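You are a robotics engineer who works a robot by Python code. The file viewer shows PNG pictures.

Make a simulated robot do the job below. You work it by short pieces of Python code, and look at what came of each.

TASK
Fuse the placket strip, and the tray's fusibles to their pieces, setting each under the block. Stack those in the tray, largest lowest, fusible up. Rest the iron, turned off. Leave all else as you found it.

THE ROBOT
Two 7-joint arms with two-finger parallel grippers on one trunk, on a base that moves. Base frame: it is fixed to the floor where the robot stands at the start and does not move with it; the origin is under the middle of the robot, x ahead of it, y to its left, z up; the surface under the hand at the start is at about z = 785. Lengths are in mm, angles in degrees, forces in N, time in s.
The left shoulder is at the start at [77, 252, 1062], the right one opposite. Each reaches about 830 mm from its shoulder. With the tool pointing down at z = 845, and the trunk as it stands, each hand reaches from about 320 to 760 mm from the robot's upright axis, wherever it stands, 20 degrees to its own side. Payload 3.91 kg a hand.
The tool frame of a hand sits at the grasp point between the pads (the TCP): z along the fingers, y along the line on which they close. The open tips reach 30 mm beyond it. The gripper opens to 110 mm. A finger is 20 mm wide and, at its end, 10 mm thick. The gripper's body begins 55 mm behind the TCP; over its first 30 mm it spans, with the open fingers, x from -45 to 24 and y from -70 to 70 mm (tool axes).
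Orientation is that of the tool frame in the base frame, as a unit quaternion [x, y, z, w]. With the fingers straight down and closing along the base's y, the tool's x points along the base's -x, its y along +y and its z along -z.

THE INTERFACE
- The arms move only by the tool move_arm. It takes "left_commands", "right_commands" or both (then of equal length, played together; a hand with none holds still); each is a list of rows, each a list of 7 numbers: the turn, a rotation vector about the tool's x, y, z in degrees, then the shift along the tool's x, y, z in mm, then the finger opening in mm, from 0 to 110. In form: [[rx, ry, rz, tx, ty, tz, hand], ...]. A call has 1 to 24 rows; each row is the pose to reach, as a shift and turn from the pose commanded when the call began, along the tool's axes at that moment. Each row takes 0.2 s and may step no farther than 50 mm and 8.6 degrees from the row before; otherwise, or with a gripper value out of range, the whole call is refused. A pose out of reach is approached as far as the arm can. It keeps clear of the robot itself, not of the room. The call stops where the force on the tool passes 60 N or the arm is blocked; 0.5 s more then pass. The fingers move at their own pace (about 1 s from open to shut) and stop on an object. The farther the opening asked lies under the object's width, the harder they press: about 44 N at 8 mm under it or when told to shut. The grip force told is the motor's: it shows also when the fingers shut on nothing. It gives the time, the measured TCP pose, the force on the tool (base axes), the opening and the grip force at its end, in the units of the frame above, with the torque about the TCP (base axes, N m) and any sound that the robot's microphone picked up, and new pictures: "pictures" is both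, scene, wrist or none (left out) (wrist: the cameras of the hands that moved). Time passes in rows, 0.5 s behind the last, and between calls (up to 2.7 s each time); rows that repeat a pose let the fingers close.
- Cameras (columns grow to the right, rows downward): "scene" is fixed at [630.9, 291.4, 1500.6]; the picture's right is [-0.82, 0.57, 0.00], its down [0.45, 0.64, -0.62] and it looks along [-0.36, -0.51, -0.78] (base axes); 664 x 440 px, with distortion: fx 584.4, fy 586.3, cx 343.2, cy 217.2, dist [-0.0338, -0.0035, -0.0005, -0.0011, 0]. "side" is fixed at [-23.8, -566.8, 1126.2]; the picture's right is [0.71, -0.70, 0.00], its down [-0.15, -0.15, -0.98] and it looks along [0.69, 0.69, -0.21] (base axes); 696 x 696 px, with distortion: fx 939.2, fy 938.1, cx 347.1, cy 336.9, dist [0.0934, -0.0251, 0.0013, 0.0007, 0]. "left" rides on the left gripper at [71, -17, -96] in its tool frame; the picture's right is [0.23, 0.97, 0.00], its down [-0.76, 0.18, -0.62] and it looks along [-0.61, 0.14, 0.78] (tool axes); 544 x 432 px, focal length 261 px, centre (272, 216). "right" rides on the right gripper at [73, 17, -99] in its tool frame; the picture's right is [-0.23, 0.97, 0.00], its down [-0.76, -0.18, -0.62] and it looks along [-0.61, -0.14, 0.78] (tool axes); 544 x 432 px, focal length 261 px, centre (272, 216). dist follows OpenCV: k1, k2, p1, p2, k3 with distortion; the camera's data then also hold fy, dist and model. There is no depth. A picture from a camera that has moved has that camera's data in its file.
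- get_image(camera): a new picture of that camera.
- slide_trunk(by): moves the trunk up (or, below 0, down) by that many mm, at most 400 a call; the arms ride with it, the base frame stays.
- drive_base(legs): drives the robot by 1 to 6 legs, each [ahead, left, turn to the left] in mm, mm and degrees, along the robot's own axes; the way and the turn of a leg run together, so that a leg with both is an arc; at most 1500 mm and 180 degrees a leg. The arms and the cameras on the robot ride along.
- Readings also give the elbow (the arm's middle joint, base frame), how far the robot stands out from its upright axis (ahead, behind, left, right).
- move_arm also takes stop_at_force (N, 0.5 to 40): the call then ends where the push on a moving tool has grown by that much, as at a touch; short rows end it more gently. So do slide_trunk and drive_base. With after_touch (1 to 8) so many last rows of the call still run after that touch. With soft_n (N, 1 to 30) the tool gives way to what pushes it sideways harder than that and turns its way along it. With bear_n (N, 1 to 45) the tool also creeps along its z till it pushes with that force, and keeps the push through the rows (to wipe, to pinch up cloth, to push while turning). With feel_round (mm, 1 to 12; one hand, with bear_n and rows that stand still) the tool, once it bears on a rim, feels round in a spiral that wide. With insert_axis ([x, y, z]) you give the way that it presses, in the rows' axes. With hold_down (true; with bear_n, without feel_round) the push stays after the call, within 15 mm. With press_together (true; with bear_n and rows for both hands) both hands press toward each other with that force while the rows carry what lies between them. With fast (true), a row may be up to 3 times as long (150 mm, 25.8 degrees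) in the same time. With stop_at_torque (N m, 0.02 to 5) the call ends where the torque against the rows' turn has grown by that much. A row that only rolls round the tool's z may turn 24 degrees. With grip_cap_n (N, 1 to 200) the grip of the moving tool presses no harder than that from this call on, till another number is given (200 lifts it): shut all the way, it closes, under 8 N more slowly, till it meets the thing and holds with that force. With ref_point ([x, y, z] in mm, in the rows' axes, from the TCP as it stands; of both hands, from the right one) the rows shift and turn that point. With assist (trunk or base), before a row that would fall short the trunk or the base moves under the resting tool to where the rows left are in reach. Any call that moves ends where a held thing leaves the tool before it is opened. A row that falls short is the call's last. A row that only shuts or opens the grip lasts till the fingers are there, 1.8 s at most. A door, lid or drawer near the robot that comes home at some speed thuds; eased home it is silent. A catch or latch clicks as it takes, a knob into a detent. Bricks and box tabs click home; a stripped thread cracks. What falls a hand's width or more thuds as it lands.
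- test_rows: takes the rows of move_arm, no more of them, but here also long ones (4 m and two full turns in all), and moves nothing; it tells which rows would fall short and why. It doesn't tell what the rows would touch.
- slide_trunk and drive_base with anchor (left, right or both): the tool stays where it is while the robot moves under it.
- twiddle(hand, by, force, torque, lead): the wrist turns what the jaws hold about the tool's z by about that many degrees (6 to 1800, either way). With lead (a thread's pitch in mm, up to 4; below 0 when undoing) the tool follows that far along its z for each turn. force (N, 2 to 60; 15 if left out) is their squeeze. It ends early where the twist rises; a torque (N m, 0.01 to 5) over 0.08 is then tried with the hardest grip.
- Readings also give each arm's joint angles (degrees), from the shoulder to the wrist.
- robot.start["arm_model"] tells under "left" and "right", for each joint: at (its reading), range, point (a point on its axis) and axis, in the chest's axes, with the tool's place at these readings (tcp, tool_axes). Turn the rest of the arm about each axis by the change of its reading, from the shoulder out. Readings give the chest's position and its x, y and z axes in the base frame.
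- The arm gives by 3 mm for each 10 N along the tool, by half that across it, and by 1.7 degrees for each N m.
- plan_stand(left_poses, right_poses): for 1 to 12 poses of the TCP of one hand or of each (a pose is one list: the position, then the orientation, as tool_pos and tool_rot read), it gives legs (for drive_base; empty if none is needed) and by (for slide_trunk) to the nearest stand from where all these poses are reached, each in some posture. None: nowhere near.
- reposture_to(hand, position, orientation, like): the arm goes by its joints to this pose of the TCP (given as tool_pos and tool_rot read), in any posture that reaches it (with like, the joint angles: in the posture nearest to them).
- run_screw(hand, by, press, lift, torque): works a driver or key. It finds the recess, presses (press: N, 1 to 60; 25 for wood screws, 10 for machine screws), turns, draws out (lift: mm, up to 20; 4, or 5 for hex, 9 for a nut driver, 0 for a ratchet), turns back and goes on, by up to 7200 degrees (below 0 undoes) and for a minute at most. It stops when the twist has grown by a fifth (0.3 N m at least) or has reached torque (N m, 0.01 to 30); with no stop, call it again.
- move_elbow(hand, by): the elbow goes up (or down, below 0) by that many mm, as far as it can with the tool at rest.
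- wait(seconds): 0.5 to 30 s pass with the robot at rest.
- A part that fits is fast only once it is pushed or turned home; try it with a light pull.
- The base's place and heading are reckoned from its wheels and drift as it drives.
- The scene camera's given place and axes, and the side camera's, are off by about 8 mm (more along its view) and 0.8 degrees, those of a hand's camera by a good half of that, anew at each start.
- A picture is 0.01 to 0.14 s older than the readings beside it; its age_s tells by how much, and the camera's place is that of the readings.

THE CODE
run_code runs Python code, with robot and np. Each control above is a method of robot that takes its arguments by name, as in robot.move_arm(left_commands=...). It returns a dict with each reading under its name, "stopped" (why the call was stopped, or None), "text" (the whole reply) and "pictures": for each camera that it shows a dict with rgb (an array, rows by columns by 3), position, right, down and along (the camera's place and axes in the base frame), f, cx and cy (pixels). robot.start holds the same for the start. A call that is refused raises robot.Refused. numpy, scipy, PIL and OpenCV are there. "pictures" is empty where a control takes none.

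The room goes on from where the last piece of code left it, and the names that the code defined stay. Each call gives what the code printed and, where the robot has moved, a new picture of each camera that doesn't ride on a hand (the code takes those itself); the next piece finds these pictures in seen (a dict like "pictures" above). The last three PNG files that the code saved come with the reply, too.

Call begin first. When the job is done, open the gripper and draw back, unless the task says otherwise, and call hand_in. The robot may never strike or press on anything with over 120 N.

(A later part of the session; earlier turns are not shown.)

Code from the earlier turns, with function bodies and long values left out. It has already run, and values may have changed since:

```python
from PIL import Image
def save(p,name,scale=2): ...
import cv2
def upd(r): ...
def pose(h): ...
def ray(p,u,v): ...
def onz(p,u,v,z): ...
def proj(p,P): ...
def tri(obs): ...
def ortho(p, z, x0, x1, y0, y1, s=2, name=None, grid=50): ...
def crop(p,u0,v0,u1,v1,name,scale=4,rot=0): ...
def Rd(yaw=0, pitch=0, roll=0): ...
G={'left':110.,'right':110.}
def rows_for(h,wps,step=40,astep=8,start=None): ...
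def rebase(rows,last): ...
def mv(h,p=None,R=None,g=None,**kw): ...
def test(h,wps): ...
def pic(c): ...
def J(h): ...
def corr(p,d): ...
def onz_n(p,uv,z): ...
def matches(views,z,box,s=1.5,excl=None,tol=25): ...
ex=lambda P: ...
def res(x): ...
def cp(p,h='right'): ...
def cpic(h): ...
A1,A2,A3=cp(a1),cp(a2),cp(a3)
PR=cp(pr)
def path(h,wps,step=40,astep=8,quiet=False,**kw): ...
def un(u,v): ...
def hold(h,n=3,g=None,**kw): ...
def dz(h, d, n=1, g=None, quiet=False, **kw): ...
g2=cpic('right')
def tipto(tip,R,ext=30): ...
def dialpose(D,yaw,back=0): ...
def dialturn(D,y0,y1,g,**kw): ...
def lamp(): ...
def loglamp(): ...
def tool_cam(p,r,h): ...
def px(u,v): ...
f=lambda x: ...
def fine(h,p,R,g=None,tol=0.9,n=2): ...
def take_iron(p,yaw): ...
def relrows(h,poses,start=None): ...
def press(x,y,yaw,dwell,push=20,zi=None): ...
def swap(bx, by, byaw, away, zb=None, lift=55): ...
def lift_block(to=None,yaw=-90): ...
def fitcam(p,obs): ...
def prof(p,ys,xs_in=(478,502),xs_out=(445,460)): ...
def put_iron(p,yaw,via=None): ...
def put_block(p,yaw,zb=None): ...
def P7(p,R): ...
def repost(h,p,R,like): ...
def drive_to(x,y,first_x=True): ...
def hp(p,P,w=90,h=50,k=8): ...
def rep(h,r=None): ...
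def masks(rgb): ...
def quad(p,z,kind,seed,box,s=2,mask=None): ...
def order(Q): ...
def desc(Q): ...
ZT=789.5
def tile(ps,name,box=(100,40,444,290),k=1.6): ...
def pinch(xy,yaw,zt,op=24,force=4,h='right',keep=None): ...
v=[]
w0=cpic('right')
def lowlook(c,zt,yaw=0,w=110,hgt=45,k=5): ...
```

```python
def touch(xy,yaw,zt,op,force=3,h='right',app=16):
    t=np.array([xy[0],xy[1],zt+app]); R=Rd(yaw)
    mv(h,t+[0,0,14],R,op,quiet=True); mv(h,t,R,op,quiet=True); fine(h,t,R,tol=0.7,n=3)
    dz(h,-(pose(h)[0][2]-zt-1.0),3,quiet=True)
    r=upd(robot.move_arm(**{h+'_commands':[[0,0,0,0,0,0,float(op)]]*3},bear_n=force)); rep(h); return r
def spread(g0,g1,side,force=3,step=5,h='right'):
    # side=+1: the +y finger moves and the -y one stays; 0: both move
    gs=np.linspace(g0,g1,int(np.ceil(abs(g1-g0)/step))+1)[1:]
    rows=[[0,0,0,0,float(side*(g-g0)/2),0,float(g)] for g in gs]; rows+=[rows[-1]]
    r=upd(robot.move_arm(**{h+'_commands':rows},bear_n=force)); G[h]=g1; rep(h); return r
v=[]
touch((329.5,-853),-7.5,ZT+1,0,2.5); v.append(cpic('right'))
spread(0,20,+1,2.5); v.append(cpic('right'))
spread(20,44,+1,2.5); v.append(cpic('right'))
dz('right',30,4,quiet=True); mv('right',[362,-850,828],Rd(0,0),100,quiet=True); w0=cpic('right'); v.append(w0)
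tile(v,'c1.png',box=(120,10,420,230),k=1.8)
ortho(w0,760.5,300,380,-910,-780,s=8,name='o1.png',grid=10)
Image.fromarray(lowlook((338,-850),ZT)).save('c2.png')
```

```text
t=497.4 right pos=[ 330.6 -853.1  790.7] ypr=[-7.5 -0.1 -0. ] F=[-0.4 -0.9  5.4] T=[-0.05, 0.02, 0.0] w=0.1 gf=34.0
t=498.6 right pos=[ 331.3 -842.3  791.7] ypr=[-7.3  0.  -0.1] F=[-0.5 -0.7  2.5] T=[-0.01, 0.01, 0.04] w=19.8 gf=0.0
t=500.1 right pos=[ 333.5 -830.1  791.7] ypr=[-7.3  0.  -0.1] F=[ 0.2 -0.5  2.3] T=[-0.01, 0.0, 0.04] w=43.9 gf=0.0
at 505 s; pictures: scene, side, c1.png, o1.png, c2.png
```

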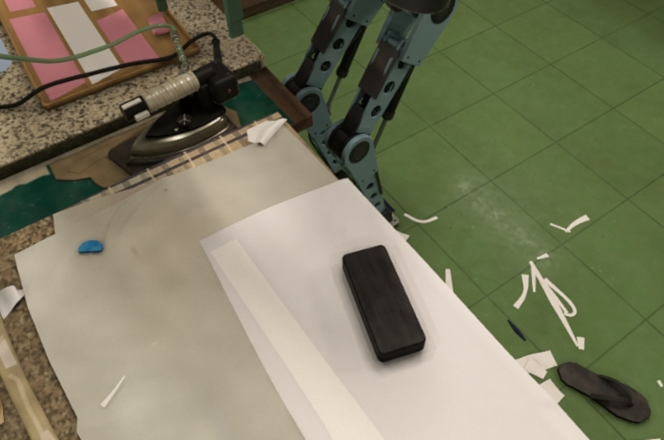

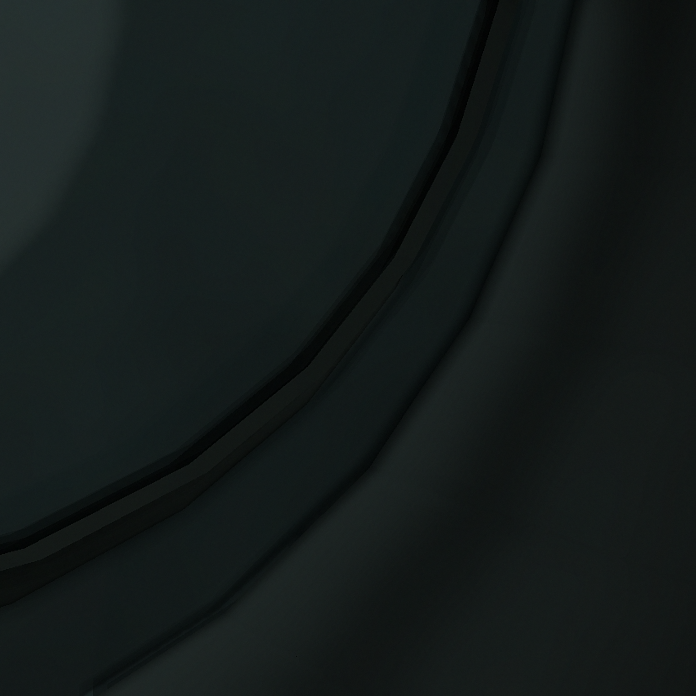

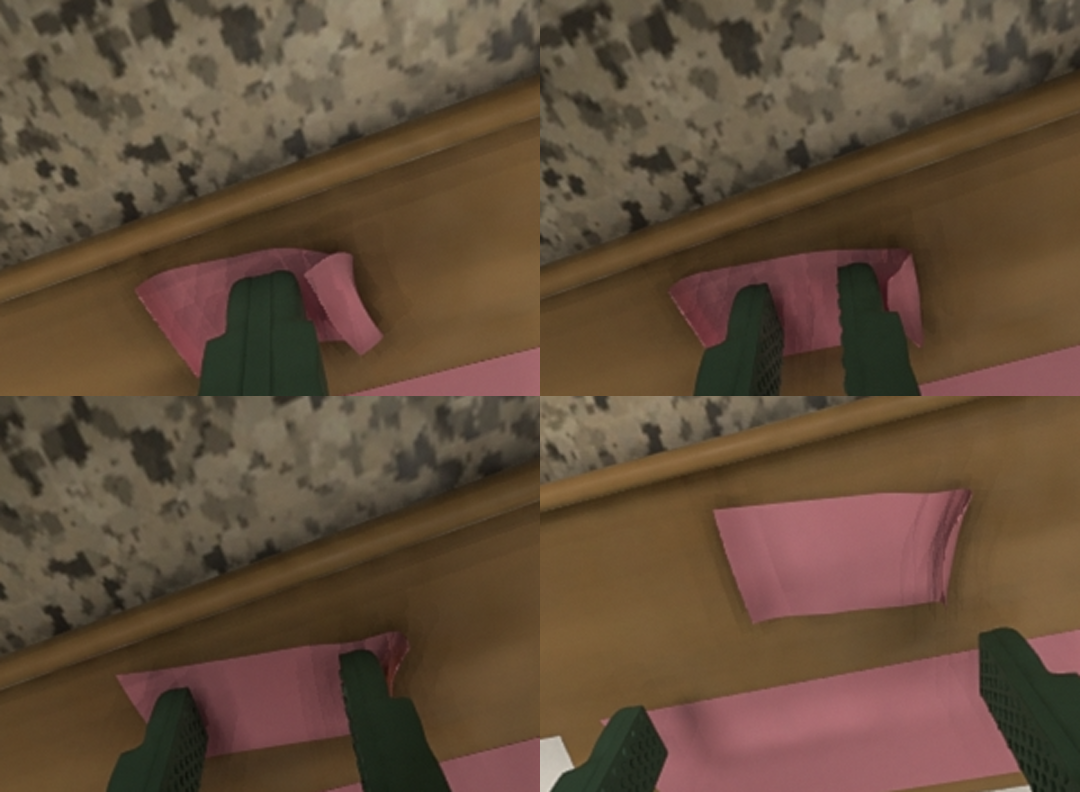

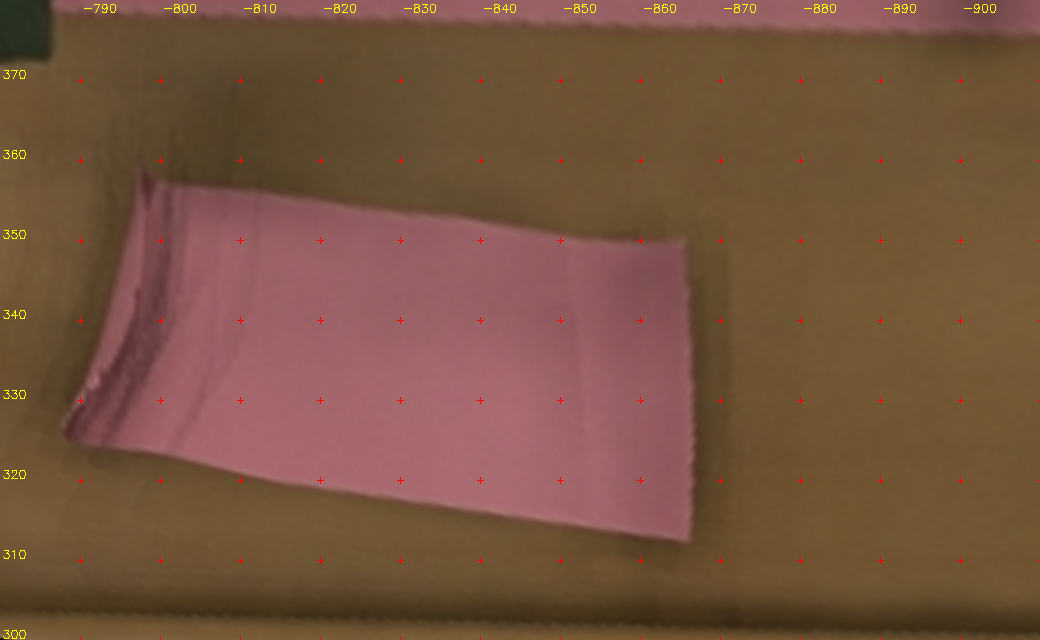

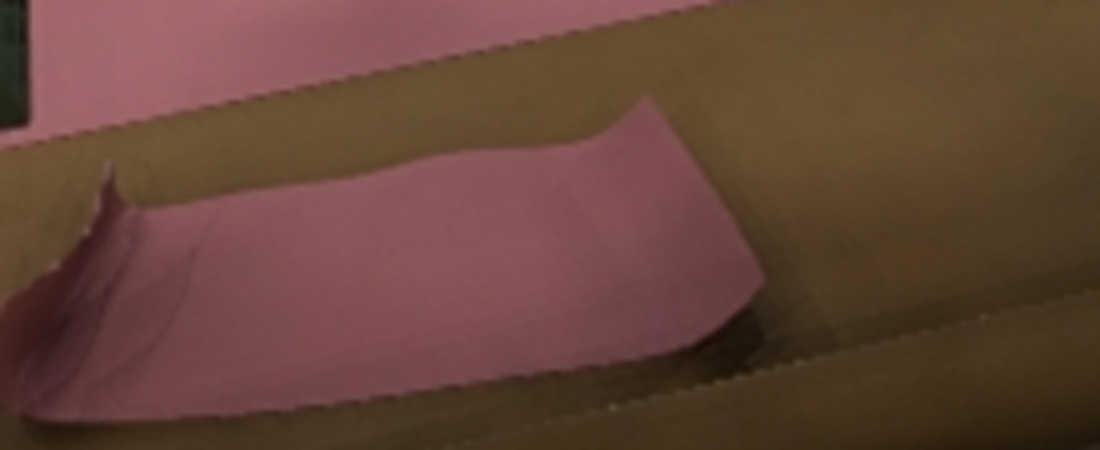

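```python
def touch(xy,yaw,zt,op,force=3,h='right',app=16,roll=0):
    t=np.array([xy[0],xy[1],zt+app]); R=Rd(yaw,0,roll)
    t[:2]-=R.apply([0,0,30])[:2]
    mv(h,t+[0,0,14],R,op,quiet=True); mv(h,t,R,op,quiet=True); fine(h,t,R,tol=0.7,n=3)
    dz(h,-(pose(h)[0][2]-zt-1.0),3,quiet=True)
    r=upd(robot.move_arm(**{h+'_commands':[[0,0,0,0,0,0,float(op)]]*3},bear_n=force)); rep(h); return r
v=[]
touch((337,-820),-7.5,ZT+1.5,10,4,roll=2); v.append(cpic('right'))
spread(10,30,+1,4); v.append(cpic('right'))
spread(30,42,+1,4); v.append(cpic('right'))
dz('right',30,4,quiet=True); mv('right',[362,-830,828],Rd(0,0),100,quiet=True); w0=cpic('right'); v.append(w0)
tile(v,'c1.png',box=(120,10,420,230),k=1.8)
ortho(w0,760.5,300,380,-890,-760,s=8,name='o1.png',grid=10)
Image.fromarray(lowlook((338,-825),ZT)).save('c2.png')
```

```text
t=510.1 right pos=[ 338.2 -820.5  790.7] ypr=[-7.6  0.1  1.8] F=[-0.1 -0.1  5.6] T=[-0.07, -0.02, 0.01] w=9.7 gf=0.2
t=511.3 right pos=[ 337.4 -811.7  791.9] ypr=[-7.5  0.   1.6] F=[-0.8 -1.1  2.7] T=[-0.08, -0.03, 0.0] w=29.5 gf=0.1
t=512.3 right pos=[ 339.2 -806.8  791.8] ypr=[-7.7  0.2  1.9] F=[-0.9 -1.7  4.5] T=[-0.19, 0.03, -0.02] w=41.9 gf=0.1
at 518 s; pictures: scene, side, c1.png, o1.png, c2.png
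```

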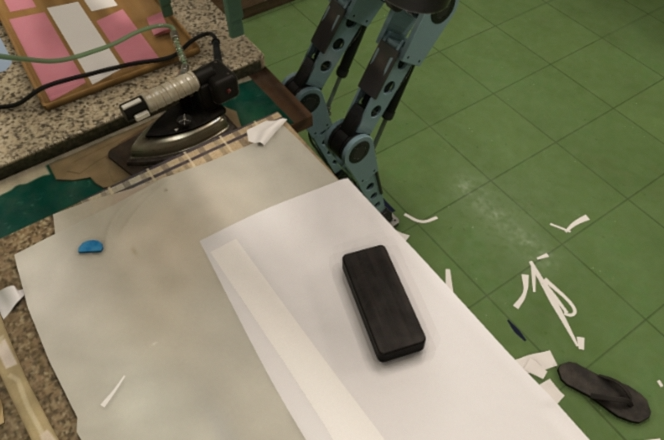

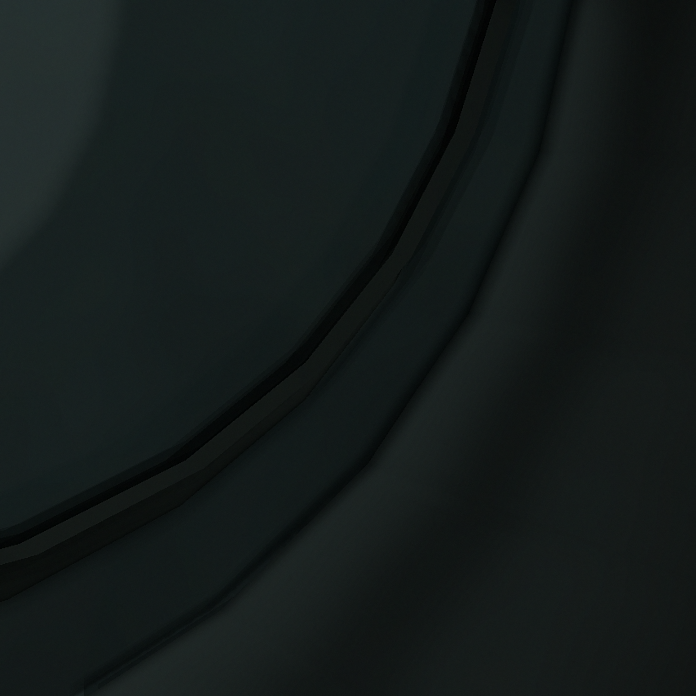

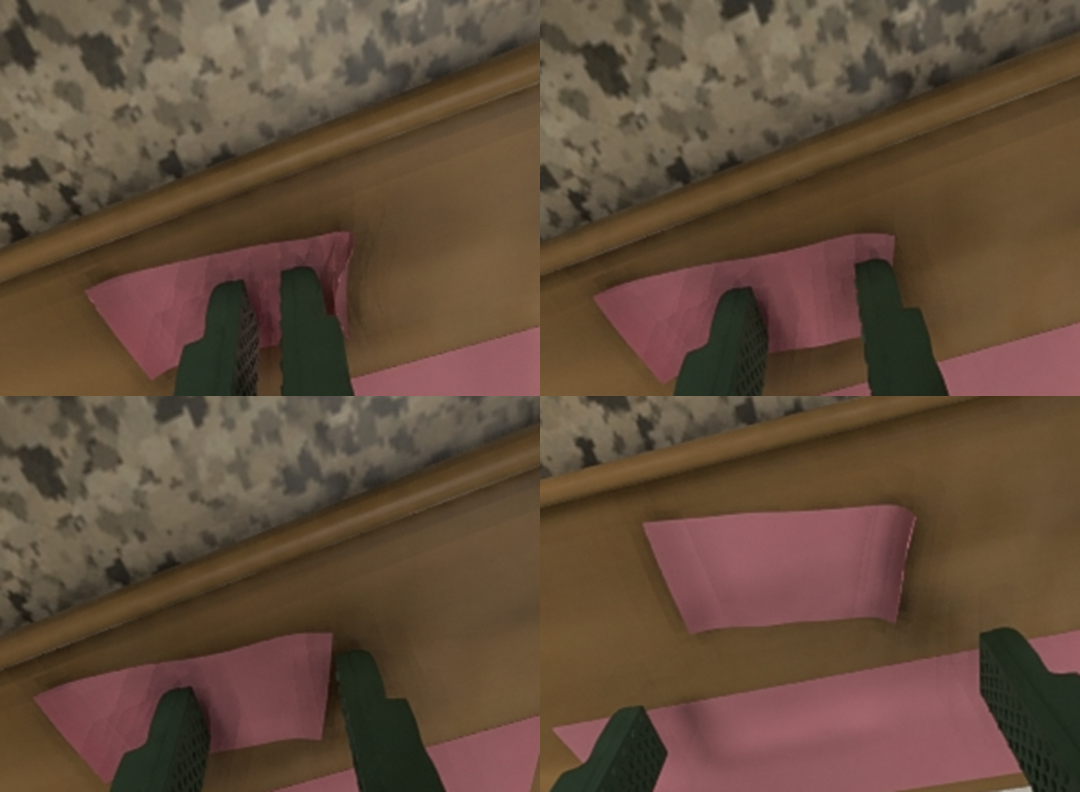

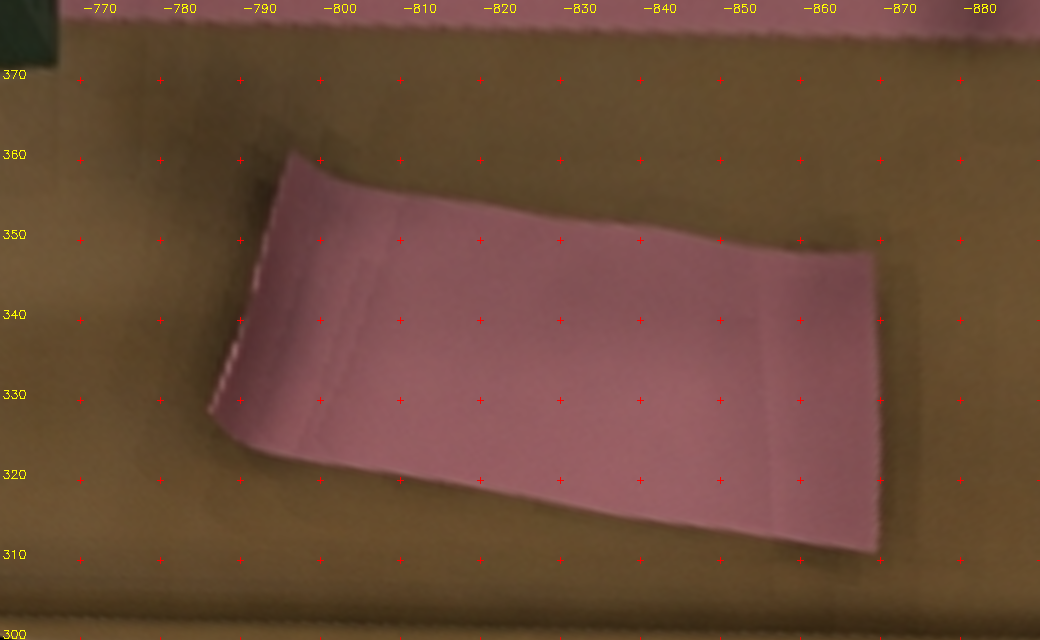

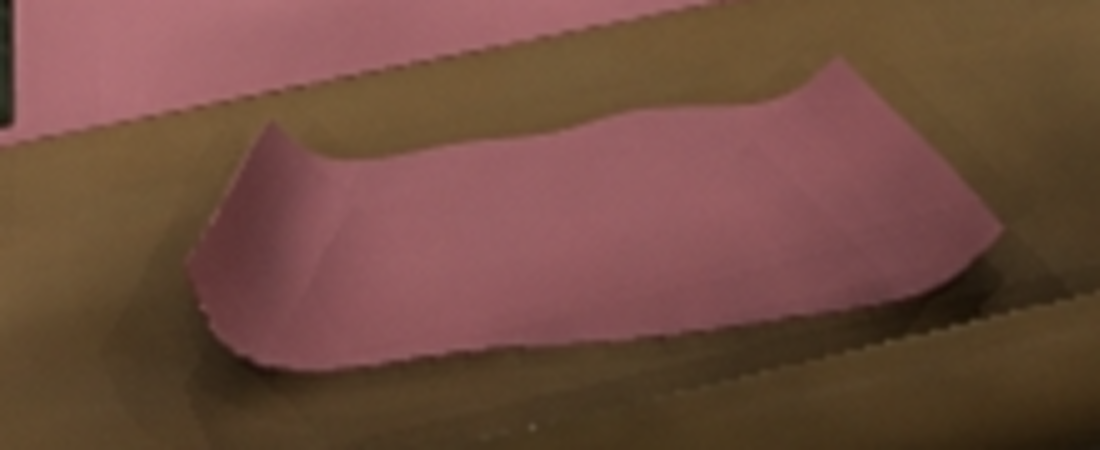

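```python
v=[]
t=np.array([339.5,-799.5,ZT+22]); R=Rd(-12)
mv('right',t+[0,0,14],R,24,quiet=True); mv('right',t,R,24,quiet=True); fine('right',t,R,tol=0.7,n=3); v.append(cpic('right'))
dz('right',-(pose('right')[0][2]-ZT-3),4); v.append(cpic('right'))
r=upd(robot.move_arm(right_commands=[[0,0,0,0,0,0,g] for g in (16,8,0,0,0)])); G['right']=0; rep('right'); v.append(cpic('right'))
dz('right',[0,-30,110],10); v.append(cpic('right'))
tile(v,'c1.png',box=(120,10,420,230),k=1.8)
```

```text
t=520.8 right pos=[ 340.1 -799.7  791.5] ypr=[-12.3   0.1  -0.1] F=[0.3 0.5 0. ] T=[-0.04, -0.01, 0.0] w=23.8 gf=0.0
t=522.6 right pos=[ 340.1 -799.7  791.8] ypr=[-12.3   0.1  -0.1] F=[-0.4  0.2  1. ] T=[0.0, 0.03, -0.01] w=1.4 gf=27.9
t=525.0 right pos=[ 340.4 -828.8  901.8] ypr=[-12.3   0.1  -0.1] F=[ 0.   0.6 -0.8] T=[-0.01, 0.0, -0.02] w=1.4 gf=27.9
at 525 s; pictures: scene, side, c1.png
```

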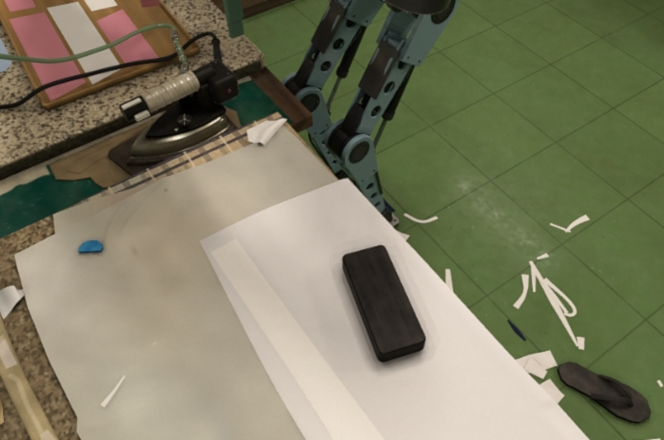

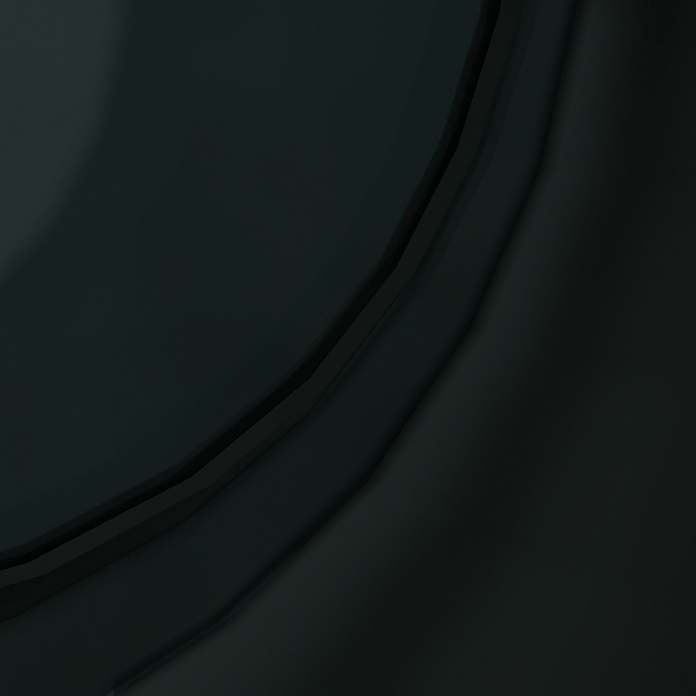

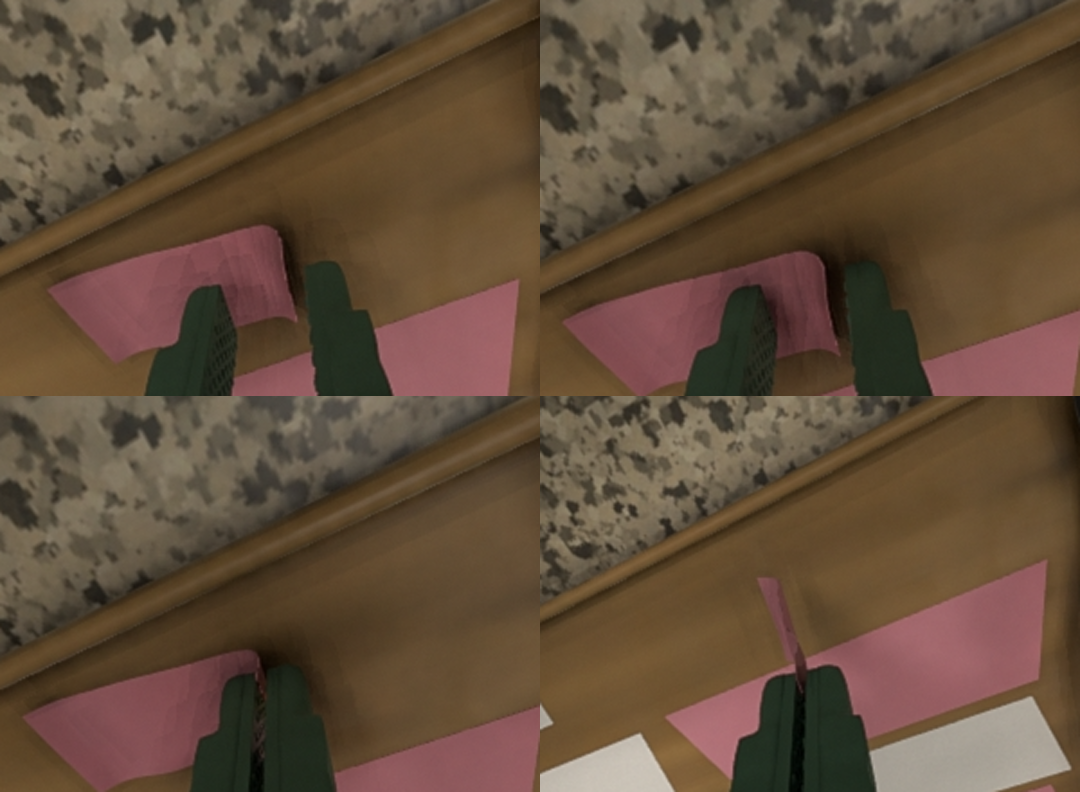

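```python
mv('right',[380,-850,1060],Rd(-45),quiet=True,step=25); mv('right',[400,-850,1060],Rd(-90),quiet=True,step=25)
drive_to(10,-250,first_x=False)
mv('right',[480,-300,1020],Rd(-90),quiet=True,step=25); z0=cpic('right')
def grad(im):
    g=cv2.GaussianBlur(np.log(im.astype(np.float32)+20),(0,0),1.0)
    gx=cv2.Sobel(g,cv2.CV_32F,1,0); gy=cv2.Sobel(g,cv2.CV_32F,0,1); return np.concatenate([gx,gy],2)
def gmask(p,z,box,s,h='right',g=110):
    # valid (not gripper) part of a hand picture, rectified
    m=np.zeros((432,544,3),np.uint8); m[:]=255
    if h=='right':
        cv2.fillPoly(m,[np.array([[0,300],[60,290],[470,228],[544,228],[544,432],[0,432]])],(0,0,0))
    else:
        cv2.fillPoly(m,[np.array([[0,215],[90,220],[460,280],[544,300],[544,432],[0,432]])],(0,0,0))
    r=p['rgb'].astype(int); fg=((r[...,1]-r[...,0]>6)&(r.sum(2)<260)); fg[:125]=False
    m[cv2.dilate(fg.astype(np.uint8),np.ones((9,9),np.uint8))>0]=0
    q=dict(p); q['rgb']=m; return cv2.erode((ortho(q,z,*box,s=s,grid=0)[...,0]>250).astype(np.uint8),np.ones((7,7),np.uint8)).astype(np.float32)
def reloc(cur,ref,z,box,rng=30,s=1.5,hc='right',hr='right'):
    # returns (dx,dy): now-coordinates = ref-coordinates + (dx,dy)
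    x0,x1,y0,y1=box; big=(x0-rng,x1+rng,y0-rng,y1+rng)
    A=np.tanh(grad(ortho(ref,z,*box,s=s,grid=0))*4)*gmask(ref,z,box,s,hr)[...,None]
    B=np.tanh(grad(ortho(cur,z,*big,s=s,grid=0))*4)*gmask(cur,z,big,s,hc)[...,None]
    c=sum(cv2.matchTemplate(np.ascontiguousarray(B[...,k]),np.ascontiguousarray(A[...,k]),cv2.TM_CCORR) for k in range(6))
    r,cc=np.unravel_index(np.argmax(c),c.shape)
    return np.array([rng-r/s,rng-cc/s]), float(c.max()/np.sqrt((A*A).sum()*(B*B).sum()))
print(reloc(z0,g2,782,(440,560,-290,-180)), reloc(z0,A1,782,(300,700,-440,-300)), reloc(z0,PR,782,(430,700,-440,-200)))
ortho(z0,782,240,780,-460,-120,s=2,name='o1.png')
```

```text
base [7.7, -253.0, -0.3] None
(array([1.3, 7.3]), 0.41708406805992126) (array([-0.7,  6. ]), 0.404656320810318) (array([0.7, 5.3]), 0.31034326553344727)
at 536 s; pictures: scene, side, o1.png
```

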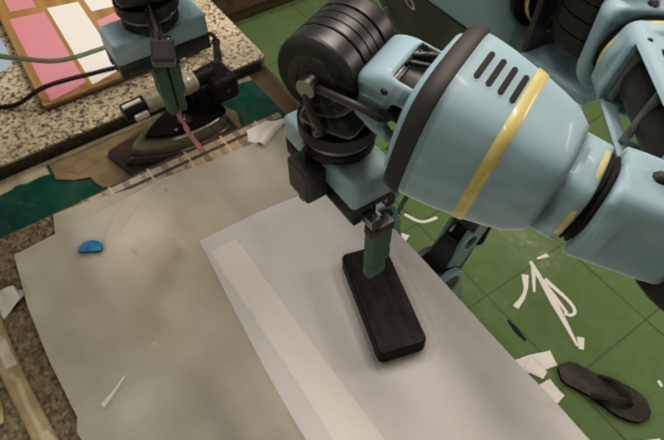

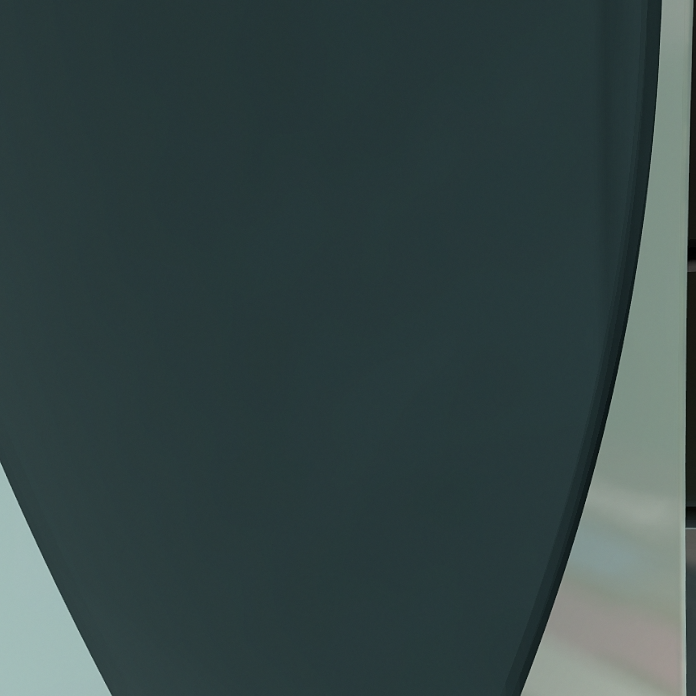

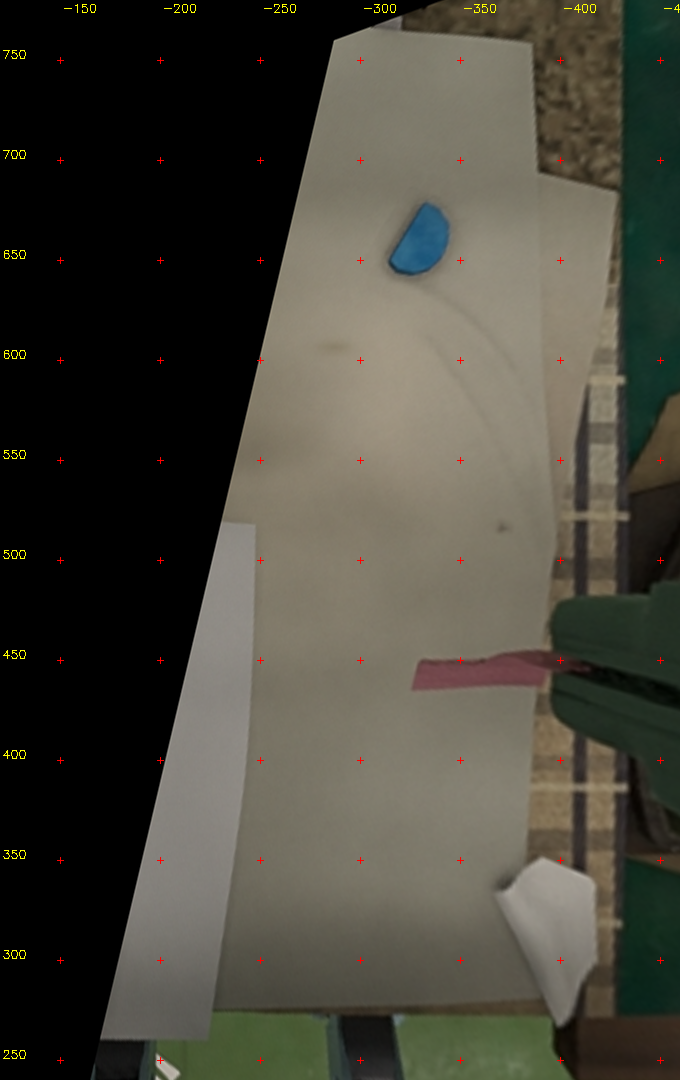

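```python
OFF=np.array([0.5,6.3])
mv('left',[420,200,1020],Rd(0),quiet=True)
upd(robot.slide_trunk(by=-50)); J('right')
test('right',[([675,-215,910],Rd(-90)),([650,-215,885],Rd(-90)),([570,-215,815],Rd(-90))])
```

```text
right [119.6, 19.8, -77.3, 100.6, -88.6, 102.5, -9.4] elbow [399.1, -591.5, 1093.5] chest [61.5, -253.6, 1102.6] base [8.0, -253.0, -0.3]
right hand would fall short: row 1, 2 (row 1: the arm would meet the robot's body; short by 28.0 mm and 0.0 degrees; another posture of the arm reaches the last pose; with assist the robot looks for a place from which the rows are in reach)
at 540 s; pictures: scene, side
```

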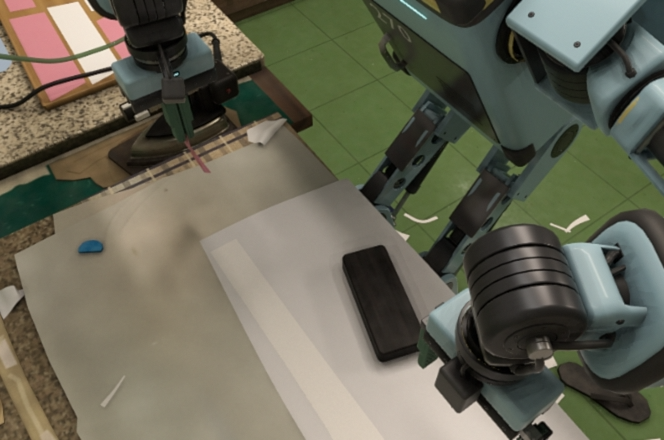

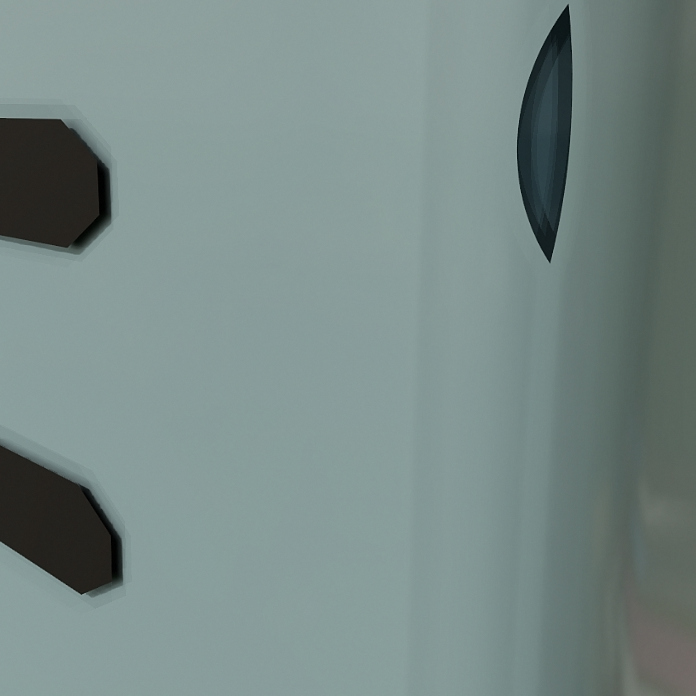

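```python
mv('right',[480,-420,990],Rd(-90),quiet=True)
drive_to(35,-130,first_x=False)
test('right',[([675,-215,910],Rd(-90)),([650,-215,885],Rd(-90)),([570,-215,815],Rd(-90))])
mv('right',[500,-260,960],Rd(-90),quiet=True); z0=cpic('right'); print(reloc(z0,g2,782,(440,560,-290,-180)), reloc(z0,A1,782,(300,700,-440,-300)))
v=[]
r=mv('right',[680,-212,905],Rd(-90),step=20)
if not r['bad']:
    v.append(cpic('right'))
    mv('right',[645,-212,878],step=6,quiet=True); v.append(cpic('right'))
    mv('right',[605,-212,845],step=6,quiet=True); v.append(cpic('right'))
    mv('right',[575,-212,822],step=6); v.append(cpic('right'))
    tile(v,'c1.png',box=(160,10,460,230),k=1.8)
```

```text
base [28.9, -132.7, -0.2] None
every row is in reach
(array([-0.7,  5.3]), 0.4593777358531952) (array([-2. ,  5.3]), 0.3026888966560364)
t=547.7 right pos=[ 679.9 -210.5  907.5] ypr=[-89.8   0.2  -0.2] F=[ 0.2 -0.4 -0.2] T=[-0.01, 0.01, 0.02] w=1.4 gf=27.7
t=553.9 right pos=[ 573.  -211.1  823. ] ypr=[-89.8   0.2   0.2] F=[-0.6 -0.3  0.7] T=[0.01, -0.04, 0.0] w=1.4 gf=27.8
at 554 s; pictures: scene, side, c1.png
```

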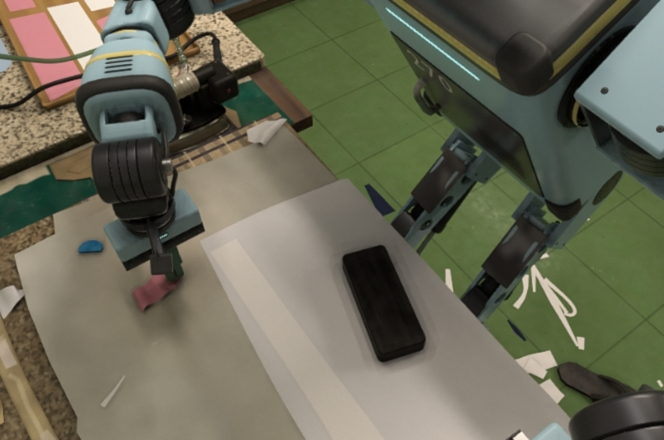

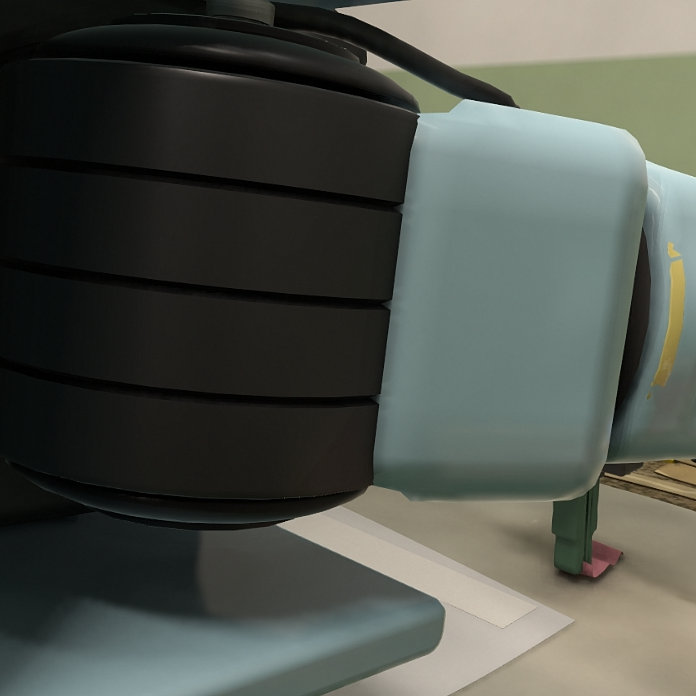

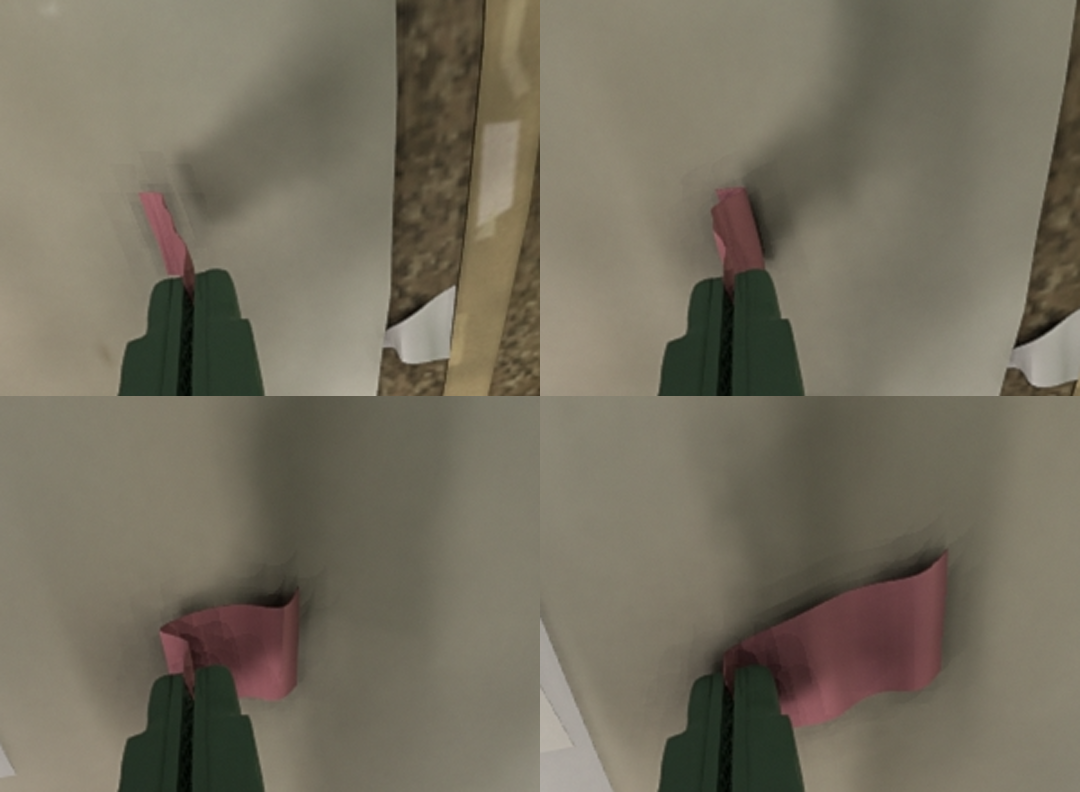

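```python
v=[]
dz('right',[-6,0,-4],2,quiet=True)
r=dz('right',-10,10,stop_at_force=2); ZP=pose('right')[0][2]-1.5; print('ZP',ZP)
r=upd(robot.move_arm(right_commands=[[0,0,0,0,-s,0,g] for g,s in ((10,5),(24,12),(24,12))])); G['right']=24; v.append(cpic('right'))
dz('right',30,4,quiet=True); v.append(cpic('right'))
mv('right',[600,-237,ZP+40],Rd(-90,0),100,quiet=True); w0=cpic('right'); v.append(w0)
tile(v,'c1.png',box=(120,10,420,230),k=1.8)
ortho(w0,ZP-30,530,680,-260,-170,s=6,name='o1.png',grid=10)
Image.fromarray(lowlook((605,-212),ZP,-90)).save('c2.png')
```

```text
t=556.0 right pos=[ 568.1 -210.1  816.8] ypr=[-89.8   0.1   0.1] F=[-0.3  1.1  1.7] T=[0.01, 0.02, -0.01] w=1.4 gf=28.1
   >> stopped in row 4 (right hand): the force on the tool changed by as much as was asked; the commanded pose now lies on the row's line, as far along as the tool got
ZP 815.3
at 562 s; pictures: scene, side, c1.png, o1.png, c2.png
```

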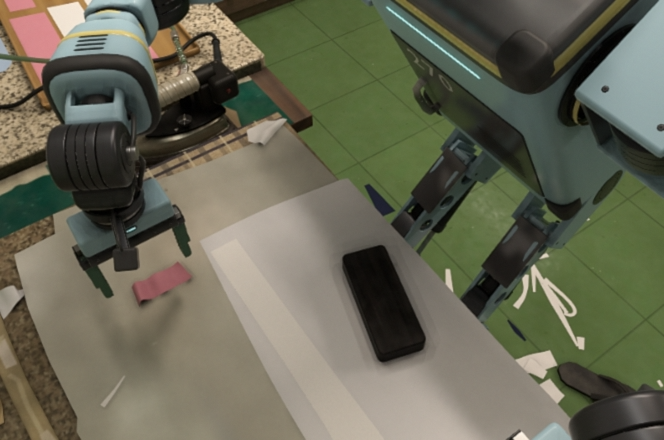

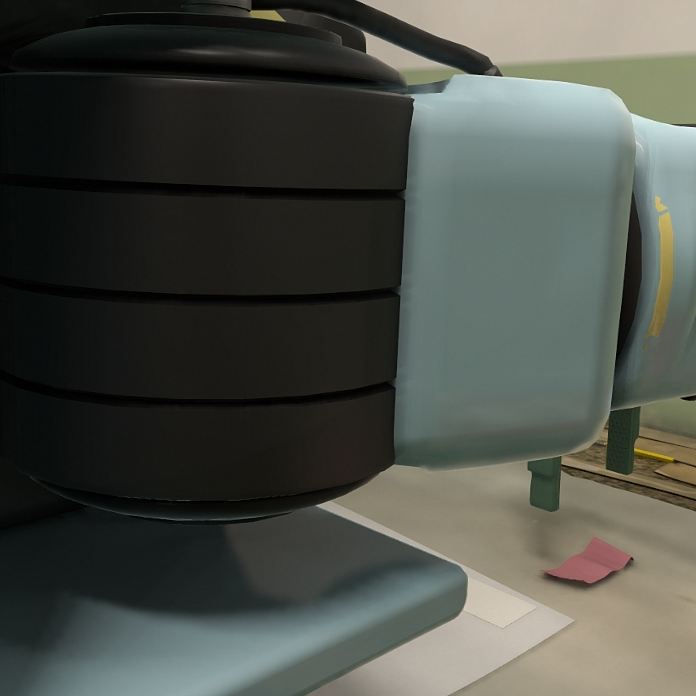

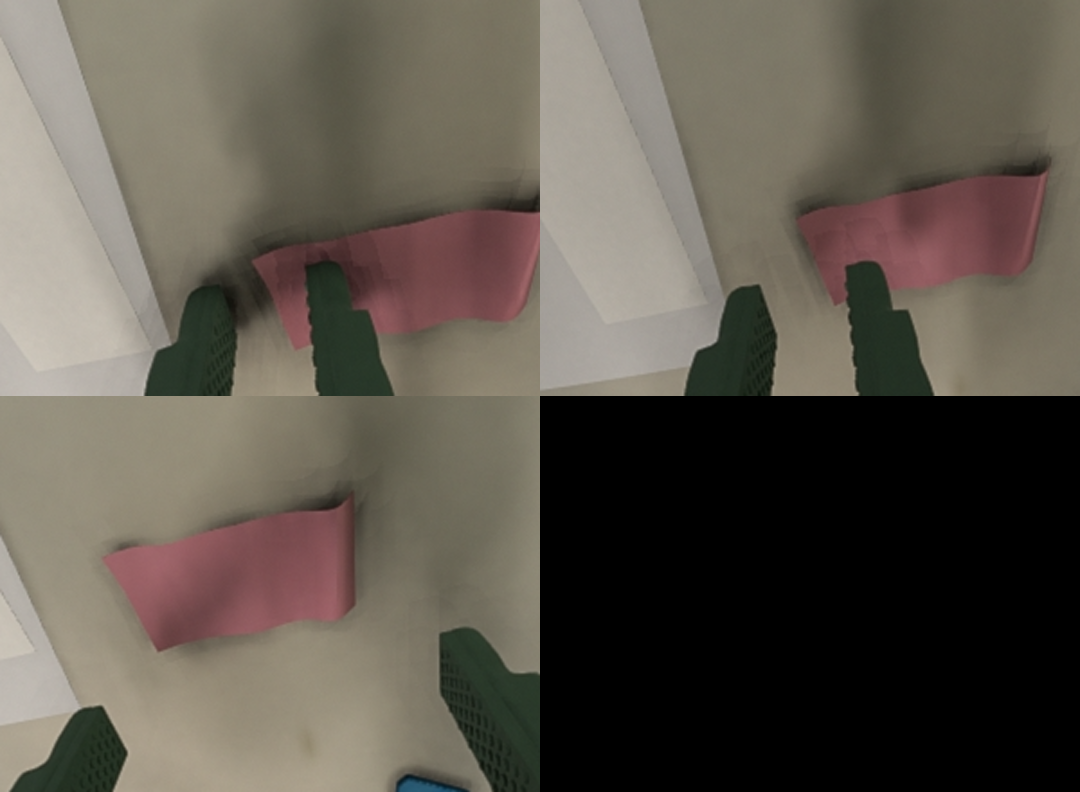

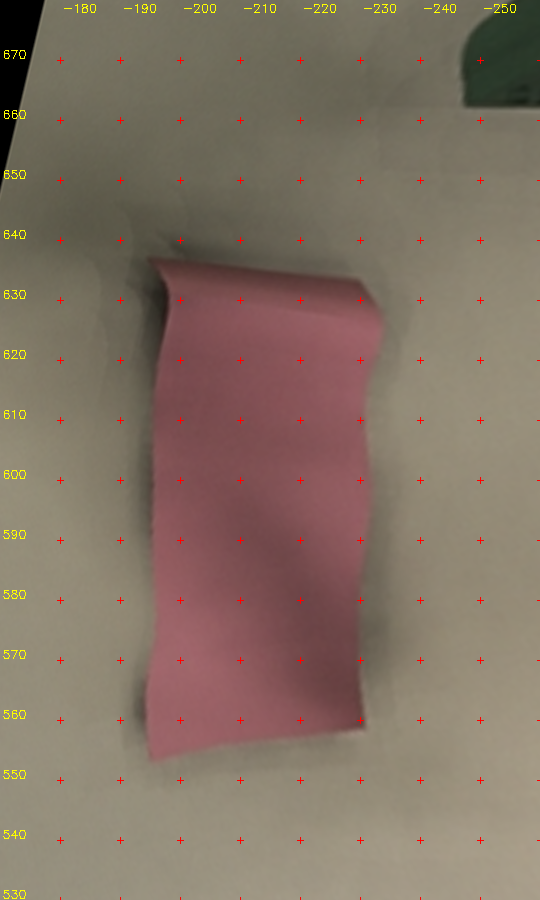

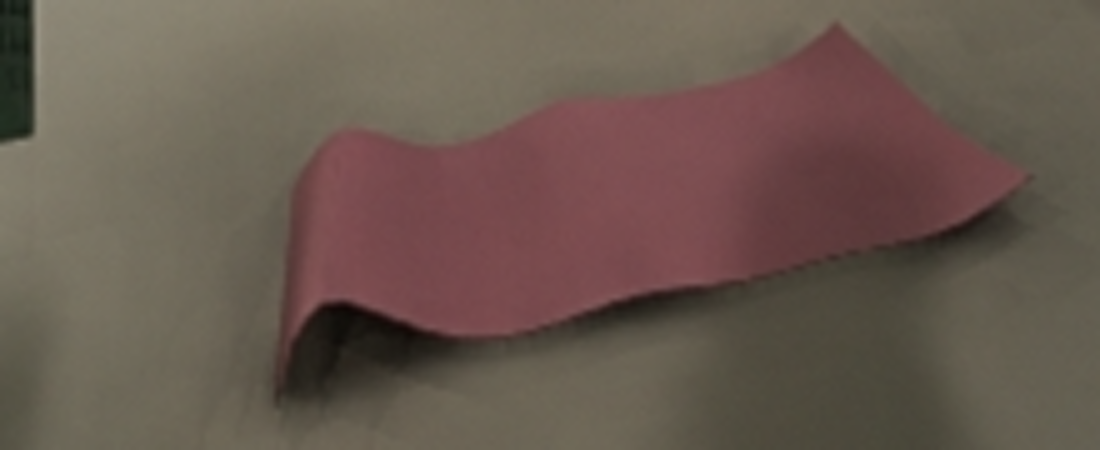

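```python
def unarch(xy,inward,yaw,zt,hgt=12):
    a0=np.array([xy[0],xy[1],0.]); ax=np.array([inward[0],inward[1],0.])
    mv('right',a0+[0,0,zt+hgt+16],Rd(yaw),0,quiet=True); mv('right',a0+[0,0,zt+hgt+2],Rd(yaw),0,quiet=True); fine('right',a0+[0,0,zt+hgt+2],Rd(yaw))
    path('right',[(a0+ax*s*hgt/12+[0,0,zt+z*hgt/12+0.7],) for s,z in ((0.5,11),(2,9),(4,7),(6,5),(8,3),(9.5,1.5),(11,0))],step=2)
    dz('right',20,3,quiet=True)
unarch((626,-212.5),(-1,0),-90,ZP)
mv('right',[595,-237,ZP+40],Rd(-90,0),100,quiet=True); w0=cpic('right')
ortho(w0,783,520,670,-260,-170,s=6,name='o1.png',grid=10)
Image.fromarray(lowlook((595,-212),ZP,-90)).save('c2.png')
mv('right',[440,-520,930],Rd(-86,0),60,quiet=True); h1=cpic('right'); ortho(h1,799,300,600,-640,-420,s=3,name='o2.png')
```

```text
t=567.9 right pos=[ 614.3 -212.5  817.1] ypr=[-90.    0.2   0.2] F=[0.8 0.3 2.8] T=[-0.01, -0.04, -0.02] w=0.2 gf=33.8
at 575 s; pictures: scene, side, o1.png, c2.png, o2.png
```

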